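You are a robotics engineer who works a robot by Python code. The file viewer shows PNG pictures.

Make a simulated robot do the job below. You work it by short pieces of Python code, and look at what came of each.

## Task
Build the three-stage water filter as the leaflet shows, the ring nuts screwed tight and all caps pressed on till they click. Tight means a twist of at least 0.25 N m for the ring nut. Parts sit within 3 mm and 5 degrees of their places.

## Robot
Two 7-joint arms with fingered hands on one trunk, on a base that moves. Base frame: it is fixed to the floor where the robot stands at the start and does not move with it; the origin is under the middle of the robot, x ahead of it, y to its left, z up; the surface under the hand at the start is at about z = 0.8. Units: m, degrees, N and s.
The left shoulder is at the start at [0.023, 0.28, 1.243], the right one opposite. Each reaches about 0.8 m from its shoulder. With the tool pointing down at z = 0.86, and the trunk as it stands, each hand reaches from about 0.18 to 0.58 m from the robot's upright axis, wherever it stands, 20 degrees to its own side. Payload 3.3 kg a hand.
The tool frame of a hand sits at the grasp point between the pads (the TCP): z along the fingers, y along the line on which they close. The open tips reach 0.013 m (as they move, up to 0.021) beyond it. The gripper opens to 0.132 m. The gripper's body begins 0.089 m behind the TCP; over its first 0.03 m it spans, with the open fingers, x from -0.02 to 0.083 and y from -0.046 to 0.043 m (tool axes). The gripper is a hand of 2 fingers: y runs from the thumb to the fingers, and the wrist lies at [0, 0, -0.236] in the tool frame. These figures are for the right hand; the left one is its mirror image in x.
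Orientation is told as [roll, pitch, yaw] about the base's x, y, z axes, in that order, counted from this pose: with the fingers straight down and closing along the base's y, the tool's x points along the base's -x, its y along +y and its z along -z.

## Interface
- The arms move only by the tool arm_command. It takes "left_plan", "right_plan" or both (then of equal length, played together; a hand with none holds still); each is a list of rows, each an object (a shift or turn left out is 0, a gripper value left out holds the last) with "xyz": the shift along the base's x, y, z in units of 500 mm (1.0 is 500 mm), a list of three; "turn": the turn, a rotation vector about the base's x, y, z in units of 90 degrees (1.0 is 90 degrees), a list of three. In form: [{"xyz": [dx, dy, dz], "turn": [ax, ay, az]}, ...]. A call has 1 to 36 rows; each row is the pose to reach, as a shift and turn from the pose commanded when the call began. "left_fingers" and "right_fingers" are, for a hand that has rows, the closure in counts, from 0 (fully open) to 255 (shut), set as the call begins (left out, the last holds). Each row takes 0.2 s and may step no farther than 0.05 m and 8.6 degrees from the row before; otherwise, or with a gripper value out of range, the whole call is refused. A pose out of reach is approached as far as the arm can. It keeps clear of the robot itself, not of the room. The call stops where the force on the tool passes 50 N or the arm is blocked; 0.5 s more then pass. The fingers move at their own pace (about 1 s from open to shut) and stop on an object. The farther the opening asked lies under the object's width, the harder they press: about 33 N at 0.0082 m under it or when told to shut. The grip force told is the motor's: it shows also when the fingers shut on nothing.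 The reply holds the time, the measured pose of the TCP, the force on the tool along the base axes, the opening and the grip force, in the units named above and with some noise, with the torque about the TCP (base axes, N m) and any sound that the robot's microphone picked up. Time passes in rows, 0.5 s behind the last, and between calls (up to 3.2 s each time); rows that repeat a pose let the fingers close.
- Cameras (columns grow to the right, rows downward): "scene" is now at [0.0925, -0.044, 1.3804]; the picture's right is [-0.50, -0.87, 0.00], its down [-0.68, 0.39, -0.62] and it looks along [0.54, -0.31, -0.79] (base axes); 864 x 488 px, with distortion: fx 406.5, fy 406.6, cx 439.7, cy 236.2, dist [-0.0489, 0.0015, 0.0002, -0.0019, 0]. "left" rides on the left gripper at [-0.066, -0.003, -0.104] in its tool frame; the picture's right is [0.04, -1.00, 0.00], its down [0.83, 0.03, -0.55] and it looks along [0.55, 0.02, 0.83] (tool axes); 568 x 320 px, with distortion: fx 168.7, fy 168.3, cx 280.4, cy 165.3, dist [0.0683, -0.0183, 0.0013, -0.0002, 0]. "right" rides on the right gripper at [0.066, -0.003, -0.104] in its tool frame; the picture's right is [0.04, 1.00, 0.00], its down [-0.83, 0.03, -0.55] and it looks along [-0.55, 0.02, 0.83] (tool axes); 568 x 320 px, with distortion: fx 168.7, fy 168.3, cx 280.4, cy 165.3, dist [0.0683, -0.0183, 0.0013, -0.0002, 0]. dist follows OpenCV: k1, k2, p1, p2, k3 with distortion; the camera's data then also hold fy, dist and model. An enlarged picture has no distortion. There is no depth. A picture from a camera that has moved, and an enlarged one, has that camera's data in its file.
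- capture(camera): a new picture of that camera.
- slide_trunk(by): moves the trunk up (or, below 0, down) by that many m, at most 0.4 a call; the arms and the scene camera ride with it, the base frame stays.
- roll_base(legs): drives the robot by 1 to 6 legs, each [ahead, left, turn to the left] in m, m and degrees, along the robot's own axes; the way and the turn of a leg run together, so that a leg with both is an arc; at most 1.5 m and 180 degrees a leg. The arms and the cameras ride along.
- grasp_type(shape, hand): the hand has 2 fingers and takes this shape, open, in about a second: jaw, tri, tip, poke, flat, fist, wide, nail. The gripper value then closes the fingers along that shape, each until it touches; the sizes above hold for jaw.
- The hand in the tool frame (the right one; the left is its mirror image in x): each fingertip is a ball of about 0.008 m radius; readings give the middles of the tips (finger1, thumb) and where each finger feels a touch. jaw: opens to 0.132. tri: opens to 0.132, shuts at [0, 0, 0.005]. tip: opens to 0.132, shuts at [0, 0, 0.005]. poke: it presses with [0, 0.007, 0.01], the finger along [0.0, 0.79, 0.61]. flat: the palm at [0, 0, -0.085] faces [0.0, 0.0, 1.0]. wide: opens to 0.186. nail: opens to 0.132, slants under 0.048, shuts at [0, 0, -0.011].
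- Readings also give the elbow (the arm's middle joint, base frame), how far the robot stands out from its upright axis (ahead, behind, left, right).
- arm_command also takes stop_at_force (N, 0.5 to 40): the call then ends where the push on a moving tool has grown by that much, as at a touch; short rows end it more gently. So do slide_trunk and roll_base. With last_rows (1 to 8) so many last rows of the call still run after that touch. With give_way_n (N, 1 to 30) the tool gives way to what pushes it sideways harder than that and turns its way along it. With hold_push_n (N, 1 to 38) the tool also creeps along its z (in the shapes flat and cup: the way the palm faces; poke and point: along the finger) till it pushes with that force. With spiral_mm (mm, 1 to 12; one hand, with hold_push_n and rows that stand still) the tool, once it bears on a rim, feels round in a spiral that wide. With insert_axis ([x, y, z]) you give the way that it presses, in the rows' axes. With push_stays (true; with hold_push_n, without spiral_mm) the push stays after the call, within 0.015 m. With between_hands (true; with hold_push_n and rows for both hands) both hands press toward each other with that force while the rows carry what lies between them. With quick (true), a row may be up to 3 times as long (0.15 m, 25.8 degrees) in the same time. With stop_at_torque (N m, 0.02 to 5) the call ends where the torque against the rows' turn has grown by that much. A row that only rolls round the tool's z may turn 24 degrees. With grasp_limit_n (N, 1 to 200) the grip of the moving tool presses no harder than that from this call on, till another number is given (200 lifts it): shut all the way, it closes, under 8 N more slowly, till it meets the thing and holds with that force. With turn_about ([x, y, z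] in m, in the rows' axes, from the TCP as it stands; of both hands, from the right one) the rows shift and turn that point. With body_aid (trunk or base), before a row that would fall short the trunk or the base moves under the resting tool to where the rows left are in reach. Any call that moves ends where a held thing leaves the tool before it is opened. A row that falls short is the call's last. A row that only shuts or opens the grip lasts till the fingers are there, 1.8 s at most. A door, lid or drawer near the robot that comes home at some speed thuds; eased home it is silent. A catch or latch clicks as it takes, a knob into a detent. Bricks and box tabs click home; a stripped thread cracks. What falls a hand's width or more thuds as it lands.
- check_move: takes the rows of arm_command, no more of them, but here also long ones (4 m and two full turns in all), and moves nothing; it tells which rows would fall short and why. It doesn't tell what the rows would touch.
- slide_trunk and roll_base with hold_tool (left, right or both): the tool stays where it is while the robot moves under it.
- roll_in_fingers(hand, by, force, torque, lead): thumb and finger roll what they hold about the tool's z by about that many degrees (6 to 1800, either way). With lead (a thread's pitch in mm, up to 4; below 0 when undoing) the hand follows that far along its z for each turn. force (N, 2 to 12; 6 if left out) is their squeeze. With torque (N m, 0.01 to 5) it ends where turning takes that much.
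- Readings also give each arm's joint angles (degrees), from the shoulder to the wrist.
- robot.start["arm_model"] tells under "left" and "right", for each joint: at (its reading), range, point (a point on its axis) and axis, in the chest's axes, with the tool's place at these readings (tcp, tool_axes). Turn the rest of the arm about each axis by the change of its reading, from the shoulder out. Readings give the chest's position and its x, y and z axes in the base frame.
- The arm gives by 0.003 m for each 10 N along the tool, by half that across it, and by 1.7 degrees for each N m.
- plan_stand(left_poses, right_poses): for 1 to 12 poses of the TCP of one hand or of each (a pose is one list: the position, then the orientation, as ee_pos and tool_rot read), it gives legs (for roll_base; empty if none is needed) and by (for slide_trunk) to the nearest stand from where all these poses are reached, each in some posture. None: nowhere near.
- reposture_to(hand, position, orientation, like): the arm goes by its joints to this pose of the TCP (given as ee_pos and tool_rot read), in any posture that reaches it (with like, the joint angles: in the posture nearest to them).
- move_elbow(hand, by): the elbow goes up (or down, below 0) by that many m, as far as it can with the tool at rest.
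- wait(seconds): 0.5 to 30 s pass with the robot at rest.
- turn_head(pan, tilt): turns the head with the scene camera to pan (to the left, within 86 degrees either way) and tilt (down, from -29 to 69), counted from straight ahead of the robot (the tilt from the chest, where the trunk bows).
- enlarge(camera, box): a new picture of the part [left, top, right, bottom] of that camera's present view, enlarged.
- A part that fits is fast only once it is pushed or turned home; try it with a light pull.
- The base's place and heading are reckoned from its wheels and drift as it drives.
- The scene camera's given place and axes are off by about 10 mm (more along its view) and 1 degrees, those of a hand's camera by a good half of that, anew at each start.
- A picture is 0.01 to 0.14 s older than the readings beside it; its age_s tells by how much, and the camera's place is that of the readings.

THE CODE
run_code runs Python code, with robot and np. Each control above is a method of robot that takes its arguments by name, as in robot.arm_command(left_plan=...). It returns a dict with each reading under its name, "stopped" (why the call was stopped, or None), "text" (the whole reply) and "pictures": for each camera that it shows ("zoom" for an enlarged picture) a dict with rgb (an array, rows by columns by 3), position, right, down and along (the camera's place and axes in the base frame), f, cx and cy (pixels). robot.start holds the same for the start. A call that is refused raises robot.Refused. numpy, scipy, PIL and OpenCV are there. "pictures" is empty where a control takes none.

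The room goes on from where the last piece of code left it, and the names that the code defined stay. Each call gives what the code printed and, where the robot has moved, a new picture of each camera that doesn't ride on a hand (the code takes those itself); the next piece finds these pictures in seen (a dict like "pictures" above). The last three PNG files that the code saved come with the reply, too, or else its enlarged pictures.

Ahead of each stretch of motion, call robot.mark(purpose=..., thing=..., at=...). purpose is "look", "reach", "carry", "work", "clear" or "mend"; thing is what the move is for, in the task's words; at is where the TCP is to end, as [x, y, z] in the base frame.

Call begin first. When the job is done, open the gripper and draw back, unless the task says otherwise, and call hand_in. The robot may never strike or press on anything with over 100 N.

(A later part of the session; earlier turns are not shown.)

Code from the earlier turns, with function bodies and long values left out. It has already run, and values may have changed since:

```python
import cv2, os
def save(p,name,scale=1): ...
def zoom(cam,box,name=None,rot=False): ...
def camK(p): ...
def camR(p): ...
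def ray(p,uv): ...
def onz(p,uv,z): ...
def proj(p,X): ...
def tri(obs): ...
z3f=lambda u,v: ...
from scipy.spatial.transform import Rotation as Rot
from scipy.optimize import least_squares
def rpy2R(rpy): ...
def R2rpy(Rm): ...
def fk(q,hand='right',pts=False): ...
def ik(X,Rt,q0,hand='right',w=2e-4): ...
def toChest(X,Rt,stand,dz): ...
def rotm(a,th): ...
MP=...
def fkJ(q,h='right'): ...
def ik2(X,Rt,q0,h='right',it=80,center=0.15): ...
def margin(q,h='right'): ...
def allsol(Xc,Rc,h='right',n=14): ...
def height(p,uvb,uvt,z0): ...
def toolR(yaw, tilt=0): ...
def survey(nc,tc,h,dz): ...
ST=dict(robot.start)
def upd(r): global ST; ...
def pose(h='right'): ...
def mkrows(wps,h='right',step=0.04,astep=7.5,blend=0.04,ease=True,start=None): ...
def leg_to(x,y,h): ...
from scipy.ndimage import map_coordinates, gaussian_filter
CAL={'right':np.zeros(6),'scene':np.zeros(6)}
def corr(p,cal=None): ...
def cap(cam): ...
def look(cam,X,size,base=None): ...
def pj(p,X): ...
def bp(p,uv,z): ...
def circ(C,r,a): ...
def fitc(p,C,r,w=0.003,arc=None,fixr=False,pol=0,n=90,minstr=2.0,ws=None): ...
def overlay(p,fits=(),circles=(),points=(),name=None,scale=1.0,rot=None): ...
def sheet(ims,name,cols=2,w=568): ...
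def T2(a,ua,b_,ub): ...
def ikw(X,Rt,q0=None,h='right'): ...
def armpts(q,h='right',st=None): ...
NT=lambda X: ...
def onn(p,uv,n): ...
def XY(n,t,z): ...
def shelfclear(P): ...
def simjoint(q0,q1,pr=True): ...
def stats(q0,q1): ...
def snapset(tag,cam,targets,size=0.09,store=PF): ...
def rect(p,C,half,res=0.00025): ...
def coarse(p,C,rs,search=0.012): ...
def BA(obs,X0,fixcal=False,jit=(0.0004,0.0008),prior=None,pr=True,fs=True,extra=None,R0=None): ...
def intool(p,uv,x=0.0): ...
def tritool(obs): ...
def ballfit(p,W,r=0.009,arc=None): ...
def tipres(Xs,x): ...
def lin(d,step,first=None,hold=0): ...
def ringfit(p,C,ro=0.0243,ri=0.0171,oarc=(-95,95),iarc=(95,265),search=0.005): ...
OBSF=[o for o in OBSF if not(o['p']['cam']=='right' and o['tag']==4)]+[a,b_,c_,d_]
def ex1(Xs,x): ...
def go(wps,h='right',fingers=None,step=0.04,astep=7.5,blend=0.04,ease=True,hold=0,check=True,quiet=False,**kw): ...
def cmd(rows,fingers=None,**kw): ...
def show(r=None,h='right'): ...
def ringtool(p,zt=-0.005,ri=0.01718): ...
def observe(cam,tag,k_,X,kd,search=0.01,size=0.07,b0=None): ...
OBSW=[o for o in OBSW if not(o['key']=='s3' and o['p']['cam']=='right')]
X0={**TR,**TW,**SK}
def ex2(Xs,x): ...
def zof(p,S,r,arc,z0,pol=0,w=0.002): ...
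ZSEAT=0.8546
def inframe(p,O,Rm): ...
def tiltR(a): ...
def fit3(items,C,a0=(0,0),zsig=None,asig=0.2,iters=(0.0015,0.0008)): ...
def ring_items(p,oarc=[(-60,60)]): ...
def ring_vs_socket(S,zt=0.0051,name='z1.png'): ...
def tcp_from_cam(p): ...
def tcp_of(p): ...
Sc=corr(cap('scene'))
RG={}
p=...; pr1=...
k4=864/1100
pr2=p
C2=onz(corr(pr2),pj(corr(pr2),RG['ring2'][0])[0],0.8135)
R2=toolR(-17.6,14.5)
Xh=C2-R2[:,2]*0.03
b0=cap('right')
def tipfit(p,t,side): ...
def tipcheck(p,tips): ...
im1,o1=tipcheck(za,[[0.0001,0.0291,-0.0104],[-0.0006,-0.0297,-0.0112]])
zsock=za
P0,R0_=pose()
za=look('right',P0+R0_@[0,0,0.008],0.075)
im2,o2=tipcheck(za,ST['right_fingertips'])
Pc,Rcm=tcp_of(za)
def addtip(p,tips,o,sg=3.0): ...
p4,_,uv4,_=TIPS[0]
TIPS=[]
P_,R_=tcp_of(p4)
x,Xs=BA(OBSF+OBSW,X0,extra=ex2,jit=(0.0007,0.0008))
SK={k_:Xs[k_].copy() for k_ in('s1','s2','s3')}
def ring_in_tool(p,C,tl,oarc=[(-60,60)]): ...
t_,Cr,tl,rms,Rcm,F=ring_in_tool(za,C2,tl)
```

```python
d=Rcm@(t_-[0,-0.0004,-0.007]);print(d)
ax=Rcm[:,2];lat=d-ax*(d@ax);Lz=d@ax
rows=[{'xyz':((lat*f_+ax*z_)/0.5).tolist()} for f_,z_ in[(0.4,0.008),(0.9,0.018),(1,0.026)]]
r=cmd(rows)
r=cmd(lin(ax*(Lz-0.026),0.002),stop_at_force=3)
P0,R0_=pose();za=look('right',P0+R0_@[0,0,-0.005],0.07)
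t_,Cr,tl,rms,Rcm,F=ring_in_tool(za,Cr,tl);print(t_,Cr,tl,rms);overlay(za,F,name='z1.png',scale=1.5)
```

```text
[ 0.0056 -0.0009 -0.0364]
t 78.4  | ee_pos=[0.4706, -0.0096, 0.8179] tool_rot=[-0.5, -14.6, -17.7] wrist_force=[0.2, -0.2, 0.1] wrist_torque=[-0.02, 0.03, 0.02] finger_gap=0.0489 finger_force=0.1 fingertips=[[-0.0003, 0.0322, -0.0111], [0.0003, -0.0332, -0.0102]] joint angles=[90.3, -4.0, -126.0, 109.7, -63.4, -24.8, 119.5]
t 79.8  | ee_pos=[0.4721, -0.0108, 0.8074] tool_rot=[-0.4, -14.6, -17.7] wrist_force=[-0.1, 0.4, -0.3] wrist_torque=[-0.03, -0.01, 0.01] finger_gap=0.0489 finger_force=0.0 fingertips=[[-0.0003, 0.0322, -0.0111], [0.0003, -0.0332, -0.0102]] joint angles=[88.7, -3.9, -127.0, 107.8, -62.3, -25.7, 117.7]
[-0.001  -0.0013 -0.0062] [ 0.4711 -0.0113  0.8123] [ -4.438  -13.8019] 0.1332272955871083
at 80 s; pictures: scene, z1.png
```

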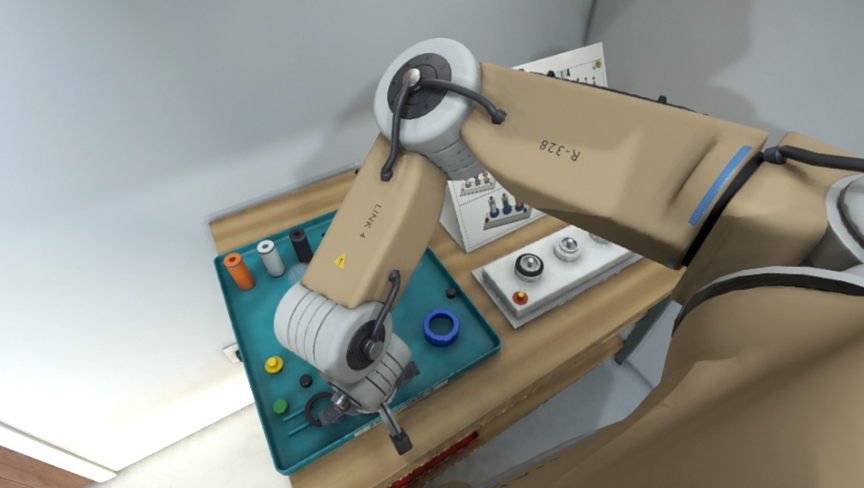

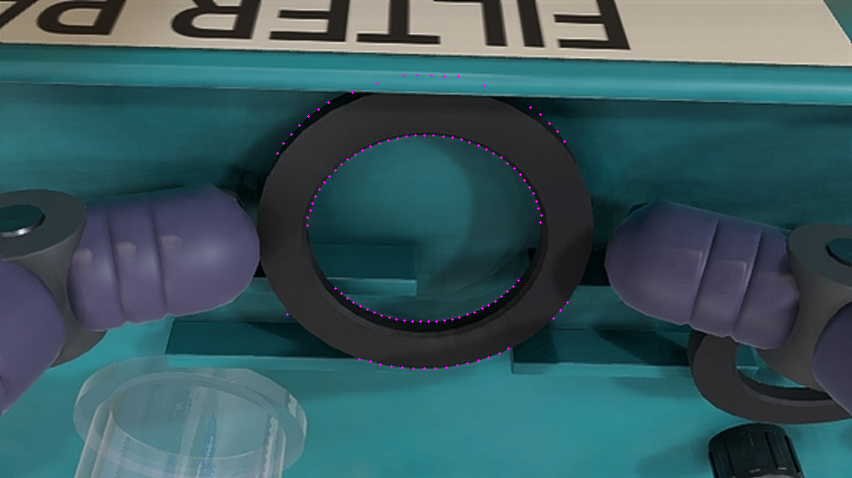

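```python
robot.mark(purpose='work',thing='pinch the second seal ring',at=P0.tolist())
d=Rcm@np.array([-0.0005,-0.0008,0.0008])
r=cmd([{'xyz':(d/0.5).tolist()}]*5,fingers=255,grasp_limit_n=5)
robot.mark(purpose='carry',thing='seal ring onto the second socket',at=[*SK['s2'][:2],0.853])
r=cmd(lin([0,0,0.0024],0.0004)+[{'xyz':[0,0,z_/0.5]} for z_ in(0.0035,0.0055,0.009)])
P0,R0_=pose();za=look('right',P0+R0_@[0,0,-0.005],0.07)
t_,Cr,tl,rms,Rcm,F=ring_in_tool(za,P0+R0_@[0,0,-0.006],tl);print(t_,Cr,tl,rms);overlay(za,F,name='z1.png',scale=1.5)
```

```text
t 80.9  | ee_pos=[0.4714, -0.0128, 0.8062] tool_rot=[-0.4, -14.6, -17.6] wrist_force=[-1.1, 0.0, 1.4] mean force=[-0.53, 0.27, 1.14] wrist_torque=[-0.02, 0.0, 0.03] finger_gap=0.0414 finger_force=5.0 fingertips=[[-0.0003, 0.0297, -0.0109], [0.0001, -0.0279, -0.0109]] touch=[[-0.0002, 0.0249, -0.0064], [0.0003, -0.0228, -0.007]] joint angles=[88.6, -3.6, -127.1, 107.8, -62.1, -25.8, 117.4]
t 83.1  | ee_pos=[0.4721, -0.0129, 0.8159] tool_rot=[-0.4, -14.7, -17.6] wrist_force=[0.6, -0.3, 0.7] wrist_torque=[0.01, 0.02, 0.03] finger_gap=0.0409 finger_force=4.8 fingertips=[[0.0007, 0.0291, -0.0114], [0.0001, -0.0279, -0.0109]] touch=[[-0.0002, 0.0256, -0.0043], [0.0, -0.0218, -0.0056]] joint angles=[90.0, -3.1, -126.1, 109.6, -63.1, -25.2, 118.5]
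[-0.0014  0.0014 -0.0057] [ 0.4733 -0.0112  0.8226] [ -5.2975 -14.595 ] 0.11383332877025432
at 83 s; pictures: scene, z1.png
```

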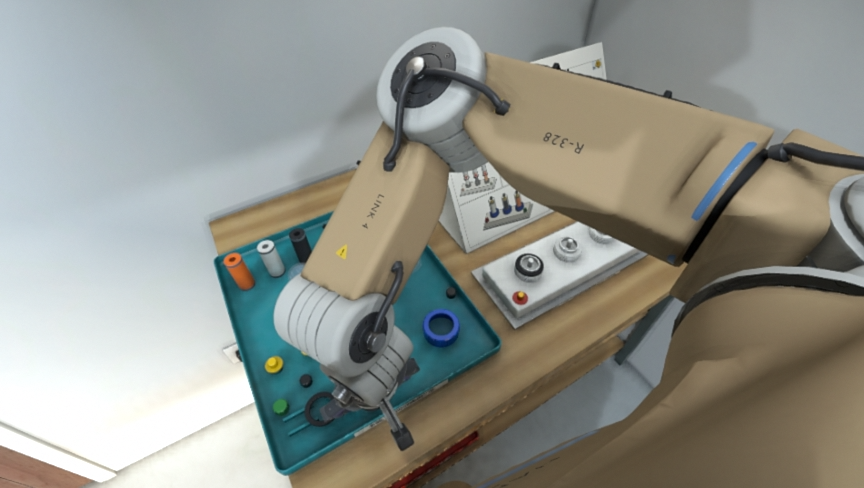

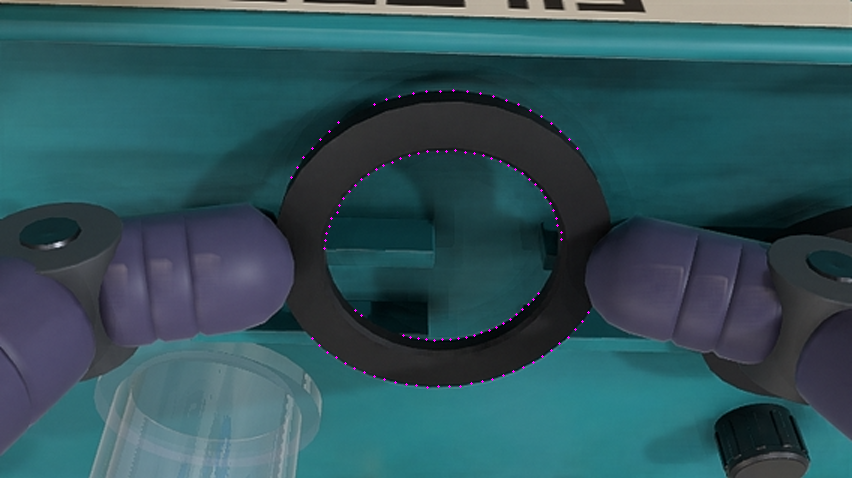

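```python
Rv=toolR(-17.6)
def over(S,t,Rm,z): X=np.array(S)-Rm@np.array([t[0],t[1],0]);return np.array([X[0],X[1],z])
Xt=over(SK['s2'],t_,Rv,0.8635)
r=go([((0.455,-0.015,0.885),None),((0.42,-0.2,0.91),Rv),((Xt[0],Xt[1],0.905),None),(Xt,None)],step=0.035,astep=4,blend=0.03)
d1,d2=ring_vs_socket(SK['s2'])
```

```text
t 86.9  | ee_pos=[0.3873, -0.4188, 0.8626] tool_rot=[0.3, 0.3, -17.4] wrist_force=[1.6, 0.8, -0.4] wrist_torque=[0.02, -0.01, 0.02] finger_gap=0.0405 finger_force=5.5 fingertips=[[0.0007, 0.0291, -0.0114], [0.0001, -0.0279, -0.0109]] touch=[[-0.0001, 0.0248, -0.0028], [-0.001, -0.0221, -0.0038]] joint angles=[103.7, 74.1, -126.3, 95.5, -66.0, 1.5, 27.1]
hand ring [ 0.3902 -0.4165  0.8674] [-0.1938 -0.9563] 0.14
scene ring [ 0.391  -0.4177  0.8674] [-0.6936 -0.1884] 0.24
collar [ 0.3888 -0.4155  0.8618] 44 [ 0.3904 -0.4153  0.8618] 37
move mm [-1.3877  1.0067] [-0.6778  2.4002]
at 87 s; pictures: scene, z1.png
```

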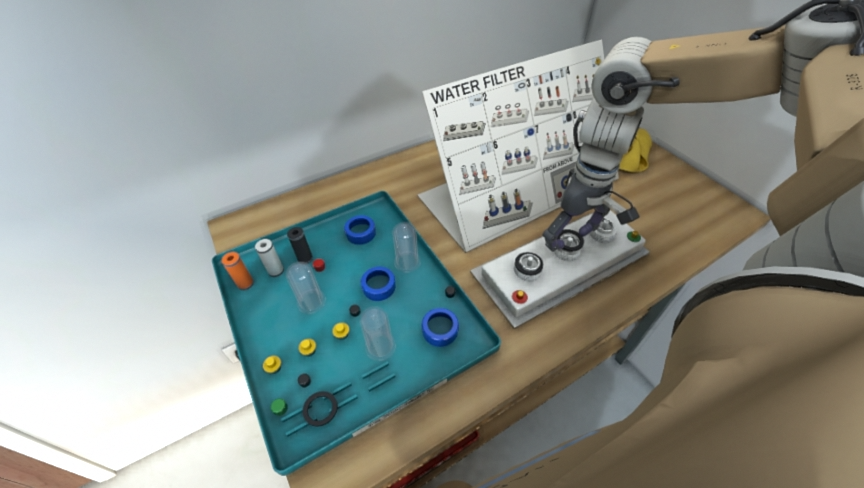

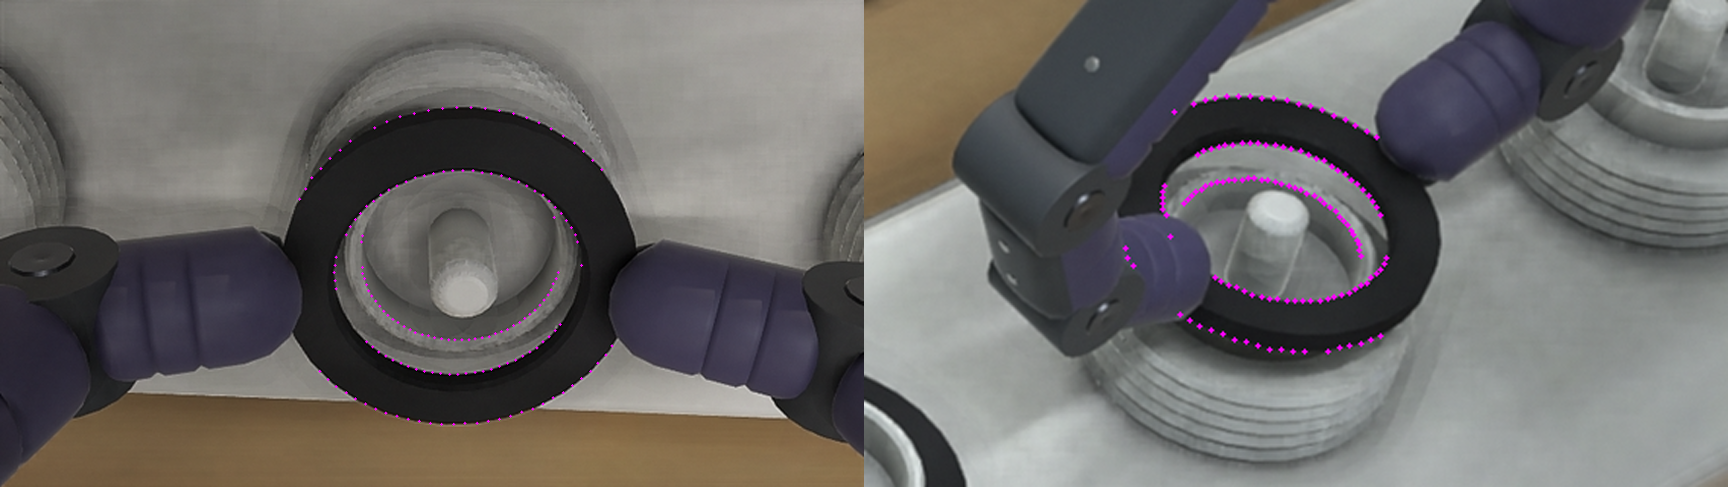

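```python
def relsolve(d1,d2,X):
    """d = target - part in xy as seen by hand and scene camera with the part's z assumed; returns the true move and the part's z error"""
    s=[]
    for cam in('right','scene'):
        v=corr(cap(cam))['position']-X;s.append(v[:2]/v[2])
    e=s[1]-s[0];dz=(d2-d1)@e/(e@e);m=((d1-dz*s[0])+(d2-dz*s[1]))/2;print('move mm',m*1e3,'dz mm',round(dz*1e3,2),'mismatch',round(np.linalg.norm(d2-d1-dz*e)*1e3,2));return m,dz
m,dz=relsolve(d1,d2,SK['s2'])
depth=0.8674+dz-0.0035-ZSEAT;print(depth)
rows=[{'xyz':[m[0]/0.5,m[1]/0.5,-z_/0.5]} for z_ in np.r_[0.002,0.0033,0.0045,np.arange(0.006,depth-0.0005,0.0015),depth]]
r=cmd(rows,stop_at_force=2.5)
P0,R0_=pose()
za=look('right',P0+[0,0.0,-0.003],0.07);zb=look('scene',P0+[0,0.0,0.0],0.03);sheet([za['rgb'],zb['rgb'][120:370,210:654]],'z1.png',2,864)
```

```text
move mm [-0.2945  0.804 ] dz mm 1.74 mismatch 0.13
0.011043999743276856
t 88.7 STOP:stopped in row 7 (right hand): the force on the tool changed by as much as was asked; the commanded pose now l | ee_pos=[0.3884, -0.4172, 0.8551] tool_rot=[0.4, 0.3, -17.4] wrist_force=[0.7, -0.1, -0.3] wrist_torque=[-0.01, -0.04, 0.0] finger_gap=0.0405 finger_force=4.9 fingertips=[[0.0007, 0.0291, -0.0114], [0.0001, -0.0279, -0.0109]] touch=[[-0.0007, 0.025, -0.0032], [-0.0005, -0.0235, -0.004]] joint angles=[102.2, 73.8, -126.4, 95.3, -64.4, 1.1, 27.3]
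at 89 s; pictures: scene, z1.png
```

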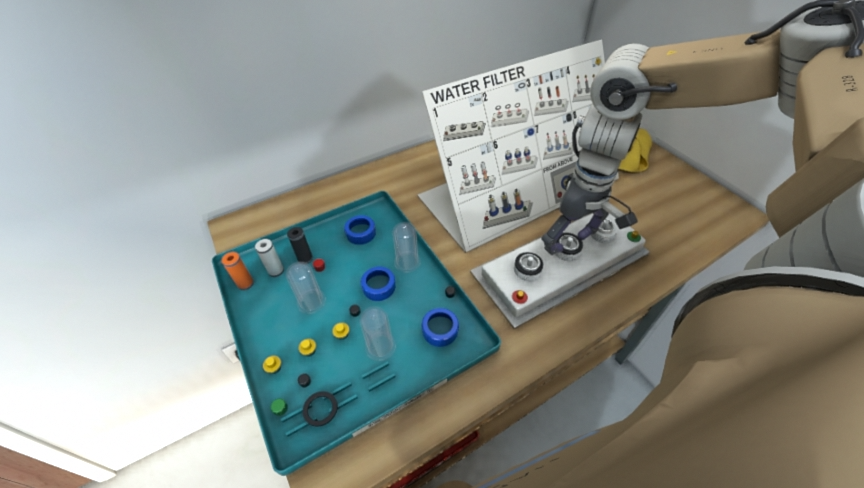

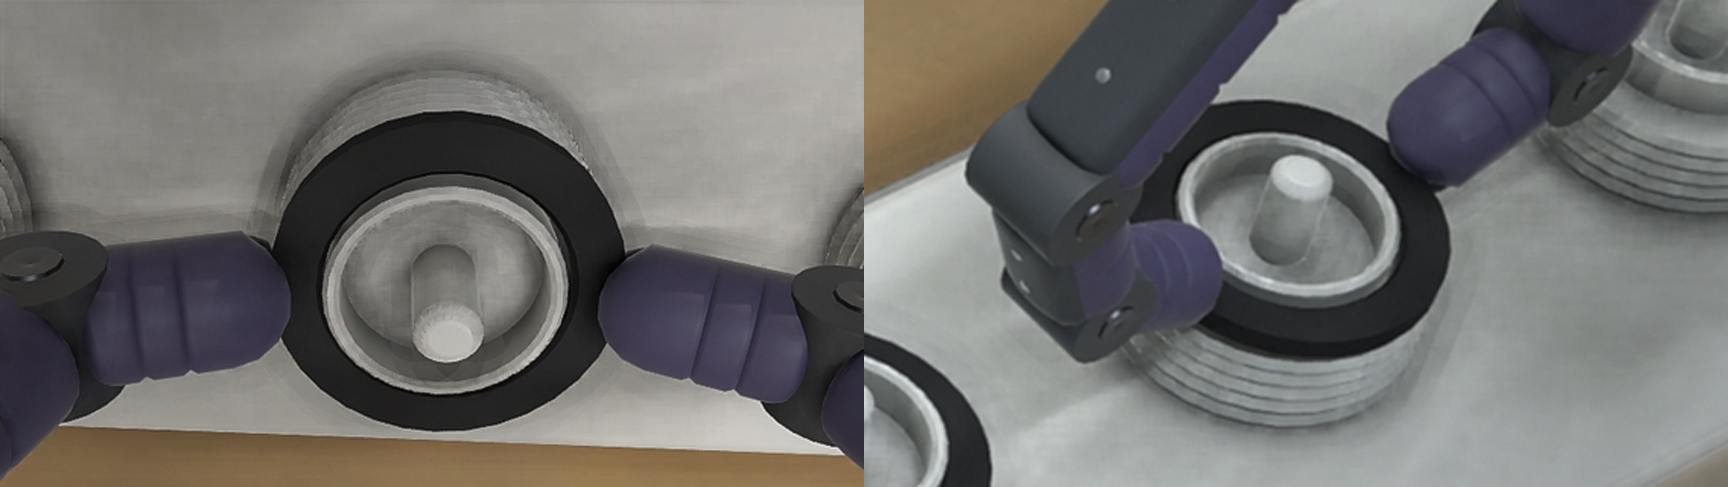

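```python
p=look('scene',RG['ring1'][0],0.05)
C1,tl,F,rms=fit3(ring_items(p,[(-80,80)]),onz(corr(p),pj(corr(p),RG['ring1'][0])[0],0.814),zsig=0.0002,iters=(0.003,0.002,0.0012,0.0008));print(C1,tl,rms)
robot.mark(purpose='clear',thing='seal ring on the second socket',at=[P0[0],P0[1],0.9])
r=cmd([{'xyz':[0,0,-0.0008/0.5]}],fingers=161,grasp_limit_n=200)
robot.mark(purpose='reach',thing='third seal ring',at=C1.tolist())
r=go([((P0[0],P0[1],0.905),None),((0.425,-0.17,0.925),None),((0.45,0.0,0.915),None),((C1[0],C1[1],0.87),None),((C1[0],C1[1],0.83),Rv)],step=0.04,blend=0.03)
P0,R0_=pose();za=look('right',P0+R0_@[0,0,0.008],0.075)
t_,Cr,tl,rms,Rcm,F=ring_in_tool(za,C1,(0,0));print(t_,Cr,tl,rms);overlay(za,F,name='z1.png',scale=1.5)
```

```text
[0.5133 0.0501 0.8139] [ 0.0849 -0.3727] 0.0883842516136656
t 90.3  | ee_pos=[0.3878, -0.4153, 0.8546] tool_rot=[0.3, 0.3, -17.4] wrist_force=[0.3, 0.5, -0.6] wrist_torque=[0.01, 0.01, -0.02] finger_gap=0.0493 finger_force=0.0 fingertips=[[-0.0001, 0.0316, -0.0095], [0.001, -0.0333, -0.0105]] joint angles=[101.9, 73.9, -126.4, 95.8, -64.2, 0.8, 27.7]
t 94.8  | ee_pos=[0.5125, 0.0503, 0.8293] tool_rot=[-0.1, 0.0, -17.5] wrist_force=[0.3, 0.3, -0.1] wrist_torque=[0.0, 0.02, 0.01] finger_gap=0.0493 finger_force=0.1 fingertips=[[-0.0001, 0.0316, -0.0095], [0.001, -0.0333, -0.0105]] joint angles=[88.8, -7.6, -116.0, 82.2, -64.2, 1.3, 97.3]
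[ 0.0005 -0.0008  0.0147] [0.5117 0.0506 0.8151] [-0.2625 -1.1555] 0.0951447157468512
at 95 s; pictures: scene, z1.png
```

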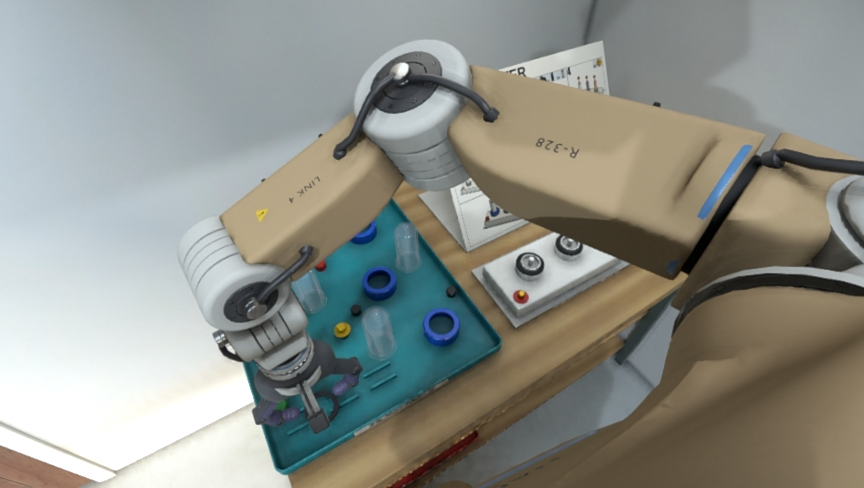

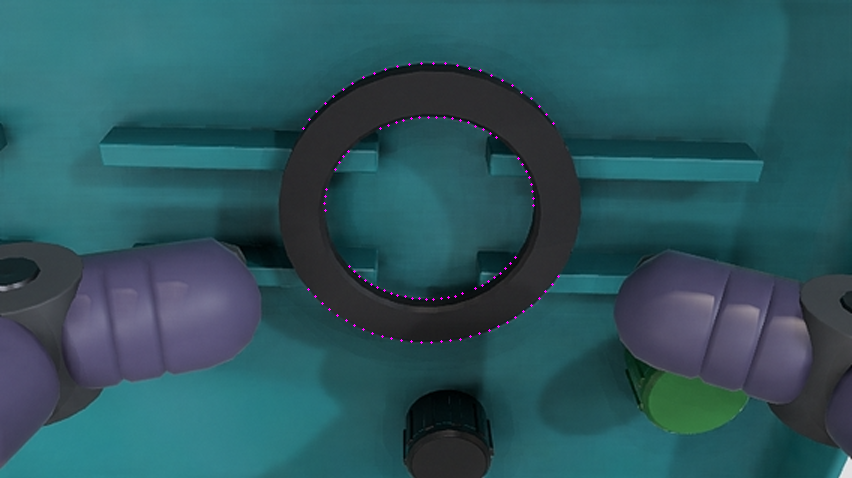

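```python
d=Rcm@(t_-[0,-0.0006,-0.0072]);print(d)
r=cmd(lin(d,0.002,first=(0.0141,0.007)),stop_at_force=4)
P0,R0_=pose();za=look('right',P0+R0_@[0,0,-0.005],0.07)
t_,Cr,tl,rms,Rcm,F=ring_in_tool(za,Cr,(0,0));print(t_,Cr,tl,rms)
assert -0.0085<t_[2]<-0.0055 and abs(t_[0])<0.0025
robot.mark(purpose='work',thing='pinch the third seal ring',at=P0.tolist())
d=Rcm@(t_-[0,-0.0004,-0.007])
r=cmd([{'xyz':(d/0.5).tolist()}]*5,fingers=255,grasp_limit_n=5)
robot.mark(purpose='carry',thing='seal ring onto the third socket',at=[*SK['s3'][:2],0.853])
r=cmd(lin([0,0,0.0024],0.0004)+[{'xyz':[0,0,z_/0.5]} for z_ in(0.0035,0.0055,0.009)])
P0,R0_=pose();za=look('right',P0+R0_@[0,0,-0.005],0.07)
t_,Cr,tl,rms,Rcm,F=ring_in_tool(za,P0+R0_@[0,0,-0.006],(0,0));print(t_,Cr,tl,rms);overlay(za,F,name='z1.png',scale=1.5)
```

```text
[-0.0006 -0.0001 -0.0219]
t 96.6  | ee_pos=[0.5122, 0.05, 0.8062] tool_rot=[0.0, 0.1, -17.5] wrist_force=[0.4, 0.1, -0.1] wrist_torque=[0.0, 0.01, -0.01] finger_gap=0.0493 finger_force=0.0 fingertips=[[-0.0001, 0.0316, -0.0095], [0.001, -0.0333, -0.0105]] joint angles=[85.8, -8.4, -118.0, 78.8, -62.4, 0.1, 95.2]
[ 0.001  -0.0002 -0.0077] [0.5111 0.0494 0.8165] [-0.198  -0.9708] 0.10937011918928297
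t 97.9  | ee_pos=[0.5126, 0.051, 0.8095] tool_rot=[-0.1, 0.0, -17.6] wrist_force=[-0.5, 0.3, 0.3] mean force=[0.12, -0.1, 0.46] wrist_torque=[0.01, -0.02, 0.03] finger_gap=0.0403 finger_force=5.2 fingertips=[[-0.0002, 0.0284, -0.0108], [-0.0003, -0.0312, -0.0125]] touch=[[0.0012, 0.0227, -0.0071], [-0.0007, -0.0249, -0.0046]] joint angles=[86.0, -8.5, -117.7, 79.1, -62.7, 0.1, 95.6]
t 100.0  | ee_pos=[0.5112, 0.0494, 0.8182] tool_rot=[-0.2, 0.0, -17.5] wrist_force=[-0.7, 0.3, -0.1] wrist_torque=[-0.01, -0.01, -0.01] finger_gap=0.0399 finger_force=4.8 fingertips=[[-0.0002, 0.0284, -0.0108], [-0.0003, -0.0294, -0.0109]] touch=[[0.0, 0.0226, -0.0073], [-0.0004, -0.0247, -0.0041]] joint angles=[87.0, -7.9, -116.7, 80.6, -63.5, 0.3, 96.2]
[ 0.0008 -0.0012 -0.0059] [0.5101 0.0493 0.824 ] [ 1.2728 -1.9454] 0.10668921863600121
at 100 s; pictures: scene, z1.png
```

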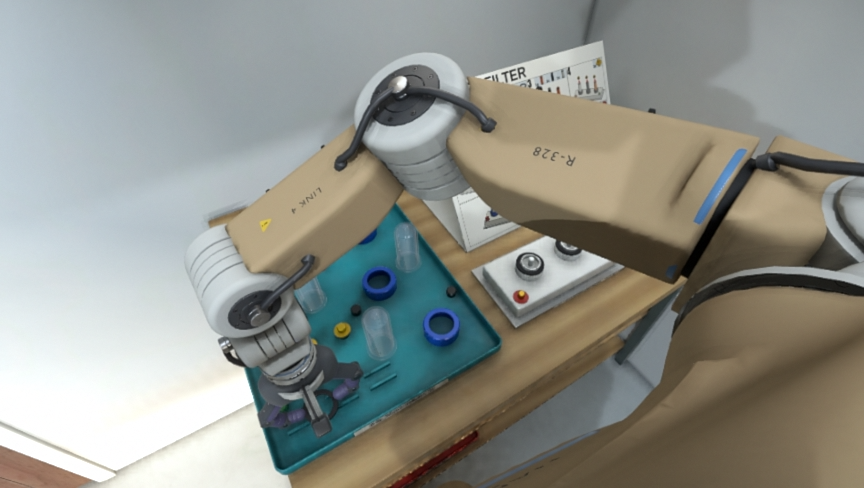

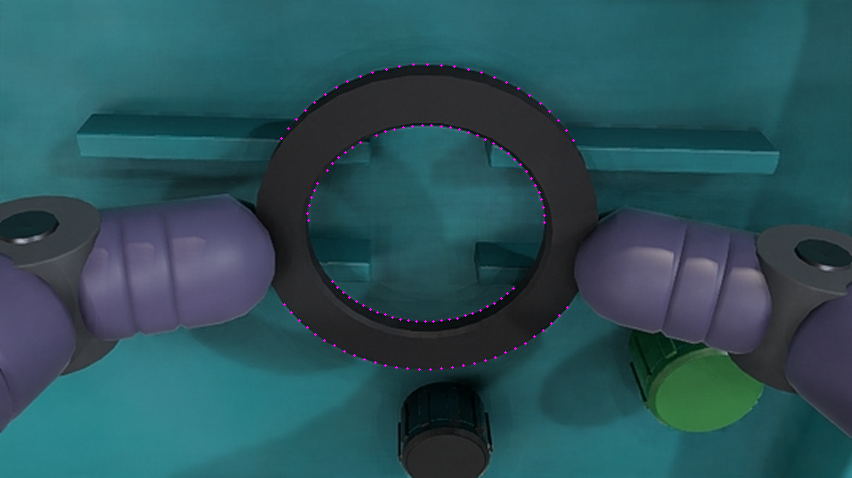

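```python
Xt=over(SK['s3'],t_,Rv,0.8635)
r=go([((P0[0]-0.01,P0[1],0.875),None),((0.45,-0.01,0.90),None),((0.42,-0.2,0.905),None),((Xt[0],Xt[1],0.895),None),(Xt,None)],step=0.035,astep=4,blend=0.025)
def ring_vs_socket(S,zt=0.0055,name='z1.png'):
    P0,R0_=tcp_of(cap('right'))
    za=look('right',P0+[0,0.0,-0.003],0.07);zb=look('scene',P0+[0,0.0,0.0],0.03)
    Cr,tl,F,rms=fit3(ring_items(za),P0+[0.0,0,zt],zsig=0.0001,iters=(0.002,0.0012,0.0008));print('hand ring',Cr,tl,round(rms,2))
    Cs,tl2,F2,rms=fit3(ring_items(zb,[(-70,20)]),Cr,a0=np.radians(tl),zsig=0.00003,iters=(0.003,0.002,0.0012,0.0008));print('scene ring',Cs,tl2,round(rms,2))
    f1=fitc(za,S,0.01444,w=0.0015,arc=(-110,110),pol=1,fixr=True);f2=fitc(zb,S,0.01444,w=0.0015,arc=(-110,110),pol=1,fixr=True)
    print('collar',f1['C'],f1['n'],f2['C'],f2['n']);d1=(f1['C']-Cr)[:2];d2=(f2['C']-Cs)[:2];print('move mm',d1*1e3,d2*1e3)
    im=overlay(zb,F2+[f2]);sheet([overlay(za,F+[f1],scale=1.5),im[120:370,210:654]],name,2,864)
    return d1,d2,Cr[2]
d1,d2,zr_=ring_vs_socket(SK['s3']);m,dz=relsolve(d1,d2,SK['s3'])
```

```text
t 105.3  | ee_pos=[0.3641, -0.4962, 0.864] tool_rot=[0.0, 0.0, -17.6] wrist_force=[0.2, 0.4, -0.5] wrist_torque=[-0.02, -0.01, 0.0] finger_gap=0.0393 finger_force=4.7 fingertips=[[0.0003, 0.0282, -0.0096], [0.0, -0.0282, -0.0119]] touch=[[0.0015, 0.024, -0.0022], [0.0015, -0.0227, -0.0044]] joint angles=[102.1, 76.7, -126.6, 78.0, -65.4, 7.6, 8.9]
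hand ring [ 0.3617 -0.4957  0.8687] [-1.681   2.7092] 0.24
scene ring [ 0.363  -0.4936  0.8687] [-2.1152  2.9276] 0.27
collar [ 0.3608 -0.4998  0.8617] 39 [ 0.3625 -0.5004  0.8617] 29
move mm [-0.8552 -4.1182] [-0.4434 -6.7908]
move mm [-1.5395 -4.0043] dz mm -2.37 mismatch 1.32
at 105 s; pictures: scene, z1.png
```

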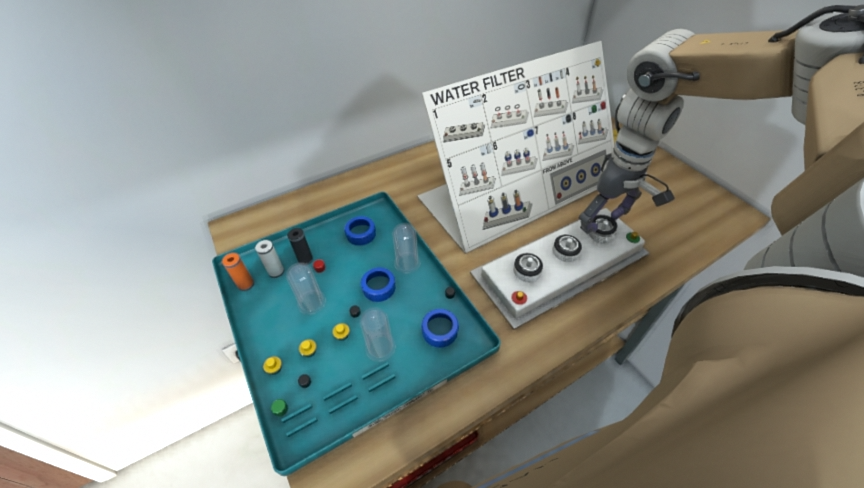

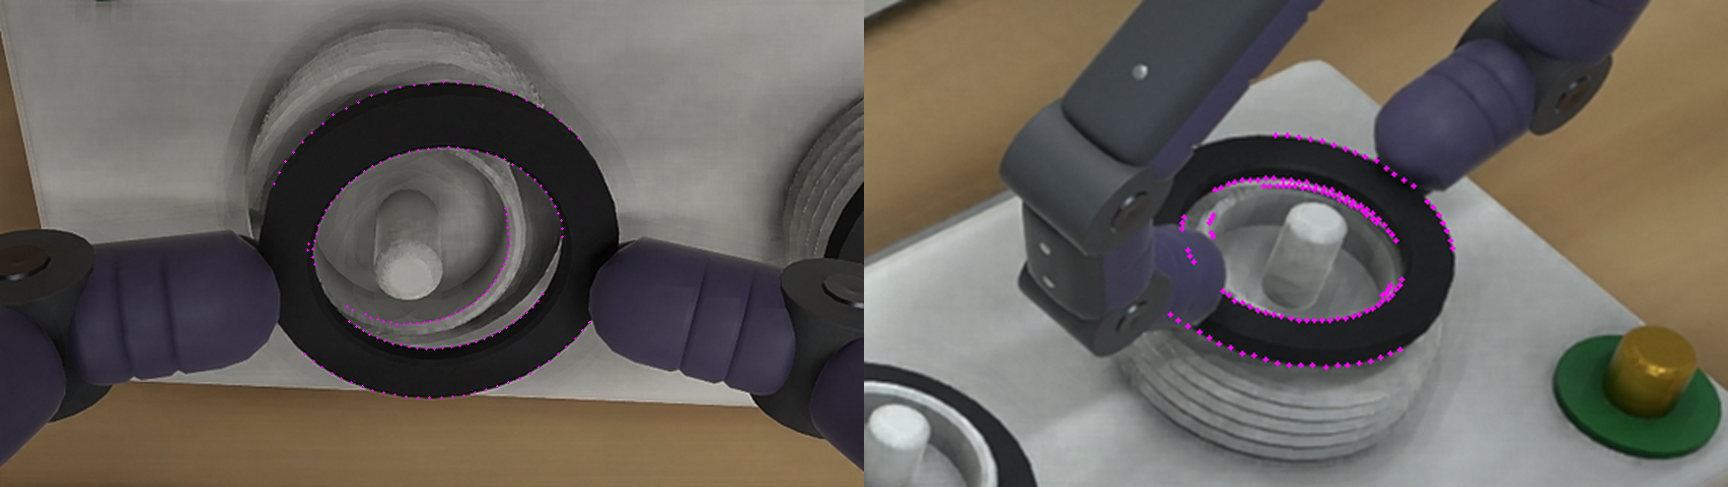

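```python
CMD={'p':(np.array(ST['right_ee_pos'])+tcp_of(cap('right'))[0])/2,'R':pose()[1]}
def pose(h='right'):
    if h=='right': return CMD['p'].copy(),CMD['R'].copy()
    return np.array(ST[h+'_ee_pos'],float),rpy2R(ST[h+'_tool_rot'])
def meas():
    Pc,Rc_=tcp_of(robot.capture(camera='right')['pictures']['right']);return (np.array(ST['right_ee_pos'])+Pc)/2,Rc_
def resync(): CMD['p'],CMD['R']=meas()
def track(r,rows,kw):
    Pm,Rm=meas()
    if r['stopped'] or any(k in kw for k in('hold_push_n','give_way_n','spiral_mm','turn_about')): CMD['p'],CMD['R']=Pm,Rm;return
    p=CMD['p']+np.array(rows[-1].get('xyz',[0,0,0]))*0.5;Rn=Rot.from_rotvec(np.array(rows[-1].get('turn',[0,0,0]))*90,degrees=True).as_matrix()@CMD['R']
    g=0.3 if np.linalg.norm(r['right_wrist_force'])<2.5 else 0.0
    if np.linalg.norm(Pm-p)>0.005 and g: g=1
    CMD['p']=p+g*(Pm-p);CMD['R']=Rot.from_rotvec(g*Rot.from_matrix(Rm@Rn.T).as_rotvec()).as_matrix()@Rn
def cmd(rows,fingers=None,**kw):
    if fingers is not None: kw['right_fingers']=int(fingers)
    r=upd(robot.arm_command(right_plan=rows,**kw));show(r);track(r,rows,kw)
    if r['stopped'] and not ('stop_at_force' in kw or 'stop_at_torque' in kw or 'spiral_mm' in kw): raise RuntimeError(r['stopped'])
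    if 'leant' in r['text']: raise RuntimeError(r['text'])
    return r
def go(wps,fingers=None,step=0.04,astep=7.5,blend=0.04,ease=True,hold=0,**kw):
    rows=mkrows(wps,'right',step,astep,blend,ease);rows+=[rows[-1]]*hold
    t=robot.check_move(right_plan=rows)['text']
    if not t.startswith('every row'): raise RuntimeError(t)
    return cmd(rows,fingers,**kw)
r=cmd([{'xyz':[-0.0005/0.5,-0.002/0.5,0]},{'xyz':[-0.001/0.5,-0.004/0.5,0]}])
d1,d2,zr_=ring_vs_socket(SK['s3'],0.004);m,dz=relsolve(d1,d2,SK['s3'])
```

```text
t 106.7  | ee_pos=[0.3617, -0.5007, 0.8636] tool_rot=[0.0, 0.1, -17.6] wrist_force=[-0.9, 0.1, 1.4] wrist_torque=[-0.01, 0.03, -0.01] finger_gap=0.038 finger_force=5.4 fingertips=[[-0.0004, 0.0276, -0.0103], [0.0, -0.0295, -0.0113]] touch=[[0.0019, 0.0227, -0.0019], [0.0018, -0.0246, -0.0026]] joint angles=[102.1, 76.9, -126.6, 77.0, -65.5, 8.0, 7.8]
hand ring [ 0.3592 -0.5005  0.8678] [-0.3947  2.421 ] 0.17
scene ring [ 0.3602 -0.4998  0.8678] [-0.4431  2.4119] 0.23
collar [ 0.3606 -0.4992  0.8617] 38 [ 0.3616 -0.4982  0.8617] 35
move mm [1.431  1.2722] [1.4522 1.5425]
move mm [1.5381 1.2589] dz mm 0.25 mismatch 0.08
at 107 s; pictures: scene, z1.png
```

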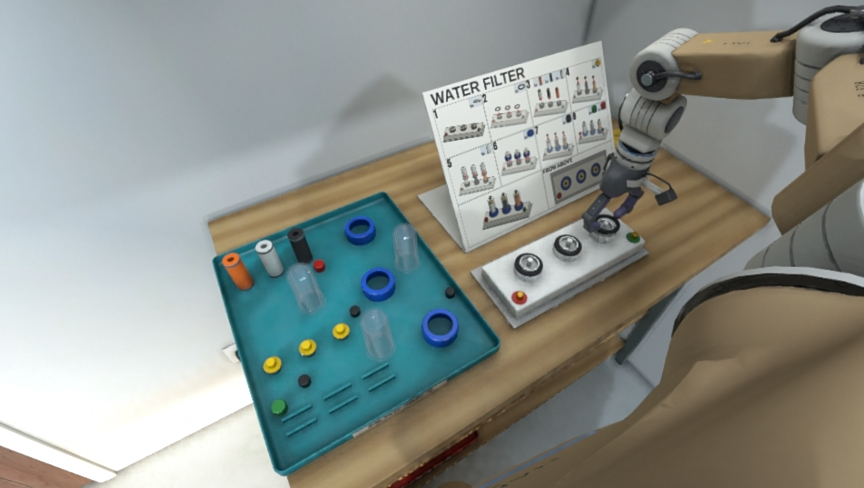

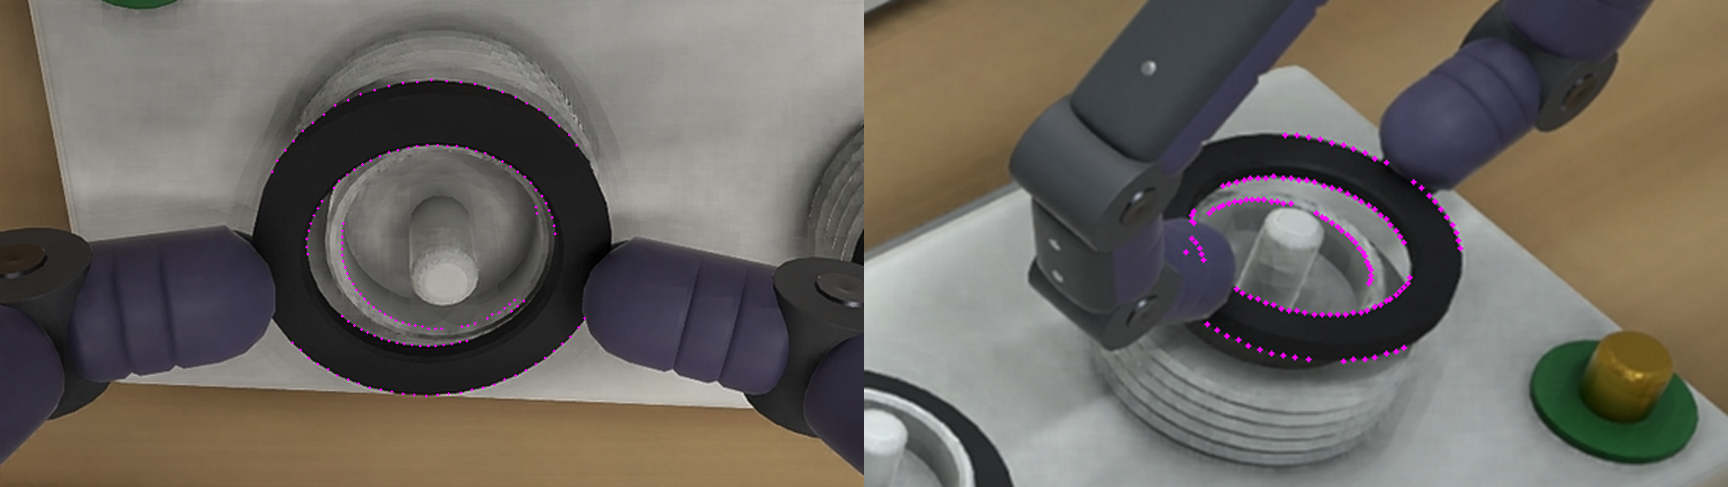

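```python
depth=zr_+dz-0.0035-ZSEAT-0.001
rows=[{'xyz':[m[0]/0.5,m[1]/0.5,-z_/0.5]} for z_ in (0.0008,0.002,0.0035,0.005,0.007,depth)]
try: r=cmd(rows,stop_at_force=4)
except RuntimeError as e: print(e)
P0,R0_=pose()
za=look('right',P0+[0,0.0,-0.003],0.07);zb=look('scene',P0+[0,0.0,0.0],0.03);sheet([za['rgb'],zb['rgb'][120:370,210:654]],'z1.png',2,864)
```

```text
t 108.3  | ee_pos=[0.3625, -0.4996, 0.855] tool_rot=[0.0, 0.2, -17.5] wrist_force=[-0.7, -0.4, 2.1] wrist_torque=[0.02, 0.01, -0.02] finger_gap=0.038 finger_force=4.4 fingertips=[[-0.0004, 0.0276, -0.0103], [0.0, -0.0295, -0.0113]] touch=[[0.0009, 0.0227, -0.0032], [0.0015, -0.0244, -0.0024]] joint angles=[100.1, 76.3, -125.6, 76.5, -64.4, 8.1, 8.1]
at 108 s; pictures: scene, z1.png
```

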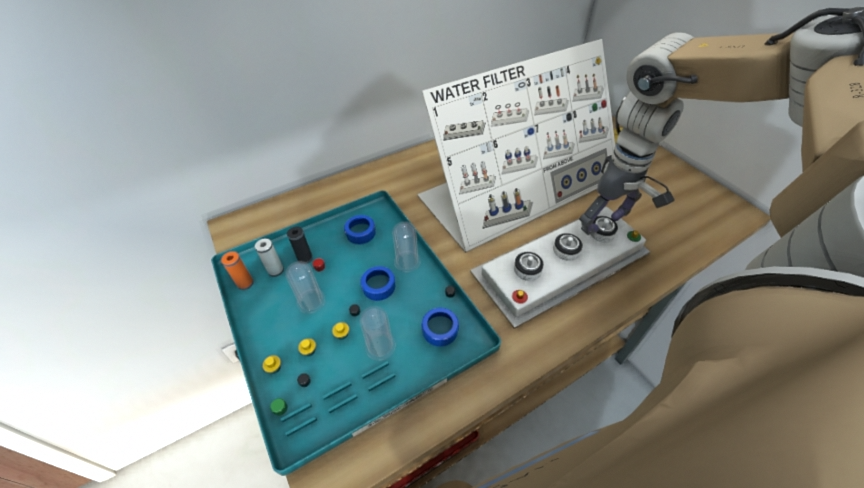

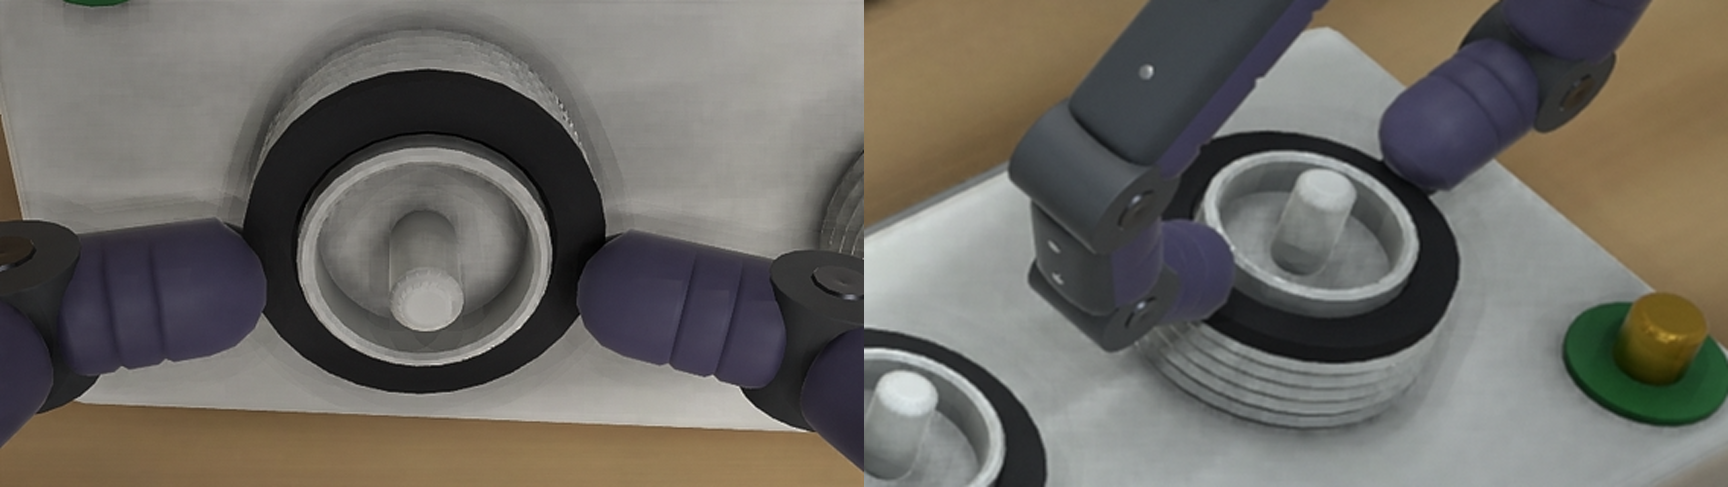

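```python
def ik2(X,Rt,q0,h='right',it=80,center=0.15):
    rg=MP[h][5];q=np.array(q0,float)
    for k in range(it):
        x,r,J,P=fkJ(q,h);e=np.r_[X-x,0.3*Rot.from_matrix(Rt@r.T).as_rotvec()];J=J.copy();J[3:]*=0.3
        Ji=J.T@np.linalg.inv(J@J.T+1e-4*np.eye(6));dq=Ji@e
        g=np.exp(-(q-rg[:,0])/12)-np.exp(-(rg[:,1]-q)/12);g[6]=0
        if k<it-12: dq+=(np.eye(7)-np.linalg.pinv(J)@J)@g*center*2
        dq=np.degrees(dq);m=np.abs(dq).max()
        if m>10:dq*=10/m
        q=np.clip(q+dq,rg[:,0],rg[:,1])
    x,r,J,P=fkJ(q,h)
    return q,np.linalg.norm(X-x),np.degrees(Rot.from_matrix(Rt@r.T).magnitude()),P
def simpath(wps,dz=0,q0=None,start=None,every=3):
    rows=mkrows(wps,start=start);p0,r0=start or pose();q=q0 if q0 is not None else ST['right_joint angles']
    for i,rw in enumerate(rows):
        X=p0+np.array(rw['xyz'])*0.5;Rm=Rot.from_rotvec(np.array(rw['turn'])*90,degrees=True).as_matrix()@r0
        q,e,ea,mg=ikw(X-[0,0,dz],Rm,q)
        if i%every==0 or i==len(rows)-1 or e>0.001: print(i,X.round(3),np.round(q).astype(int),e,'m',mg,'shelf',round(shelfclear(armpts(q)+[0,0,dz]),3))
    return q
print(ikw(*pose()))
CT={};ims=[];Sc=corr(cap('scene'))
for k_,uv in[('black',(296,233)),('white',(263,245)),('orange',(231,260))]:
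    ft=observe('scene',11,k_,onz(Sc,uv,0.8777),'cart',0.005) if k_!='black' else None
    if ft is None:
        p=look('scene',onz(Sc,uv,0.8777),0.06);C=coarse(p,onz(Sc,uv,0.8777),[(0.0128,1,(-90,90))],0.005);ft=fitc(p,C,0.0128,w=0.001,arc=(-90,90),pol=1);print(ft['C'],ft['r'])
    CT[k_]=ft['C'];ims.append(overlay(ft['p'],[ft],circles=[(ft['C']*[1,1,0]+[0,0,0.804],0.013)]))
sheet(ims,'z1.png',2,800)
BW={'far':onz(Sc,(311,301),0.806),'right':onz(Sc,(406,262),0.806),'near':onz(Sc,(380,347),0.806)};print(BW)
for k_ in CT:
    for dz in(0,-0.05):
        for yaw_ in(5,15):
            for tilt in range(15,50,2):
                q,e,ea,mg=ikw(np.r_[CT[k_][:2],0.868-dz],toolR(yaw_,tilt),[90,0,-110,40,-55,0,30])
                if e<0.0005 and mg>=9 and q[3]>24: print(k_,dz,yaw_,tilt,q,mg);break
```

```text
(array([  91.4,   76.4, -114.5,   74.1,  -67.1,    6.5,    5.8]), np.float64(0.0), np.float64(0.0), 17)
[ 0.7601 -0.1049  0.8777] 0.013912446516212347
scene white [ 0.7772 -0.0515  0.8777] 0.00513 90 / 90
scene orange [0.7941 0.0017 0.8777] 0.00514 90 / 90
{'far': array([ 0.6734, -0.0538,  0.806 ]), 'right': array([ 0.6097, -0.2231,  0.806 ]), 'near': array([ 0.5208, -0.0736,  0.806 ])}
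black 0 5 23 [  84.7   -4.5 -122.8   27.6  -46.2   14.6   30.5] 19
black 0 15 23 [  84.8   -2.9 -124.4   27.5  -43.    19.8   21.5] 20
black -0.05 5 19 [  92.    -8.7 -137.3   25.7  -46.2   31.7   39.5] 10
black -0.05 15 19 [  91.8   -7.  -137.3   25.6  -43.6   34.8   29.8] 10
white 0 5 29 [  82.1   -9.  -117.    26.5  -43.8    4.7   30.5] 14
white 0 15 29 [  82.3   -6.1 -117.2   28.1  -40.8    9.6   21. ] 17
white -0.05 5 25 [  90.6  -12.7 -131.4   26.1  -45.5   21.4   41.6] 10
white -0.05 15 25 [  90.5   -9.8 -129.1   27.1  -43.3   23.6   30.4] 13
orange 0 5 37 [ 72.2 -10.5 -83.   25.  -38.3 -23.3   2.8] 13
orange 0 15 37 [  76.8   -8.3 -102.7   28.1  -36.6   -5.4   11.6] 15
orange -0.05 5 35 [ 82.7 -10.6 -96.3  29.5 -48.3 -13.7  20.8] 12
orange -0.05 15 33 [  87.   -11.2 -115.6   29.   -42.5    7.    25.5] 12
at 108 s; pictures: z1.png
```

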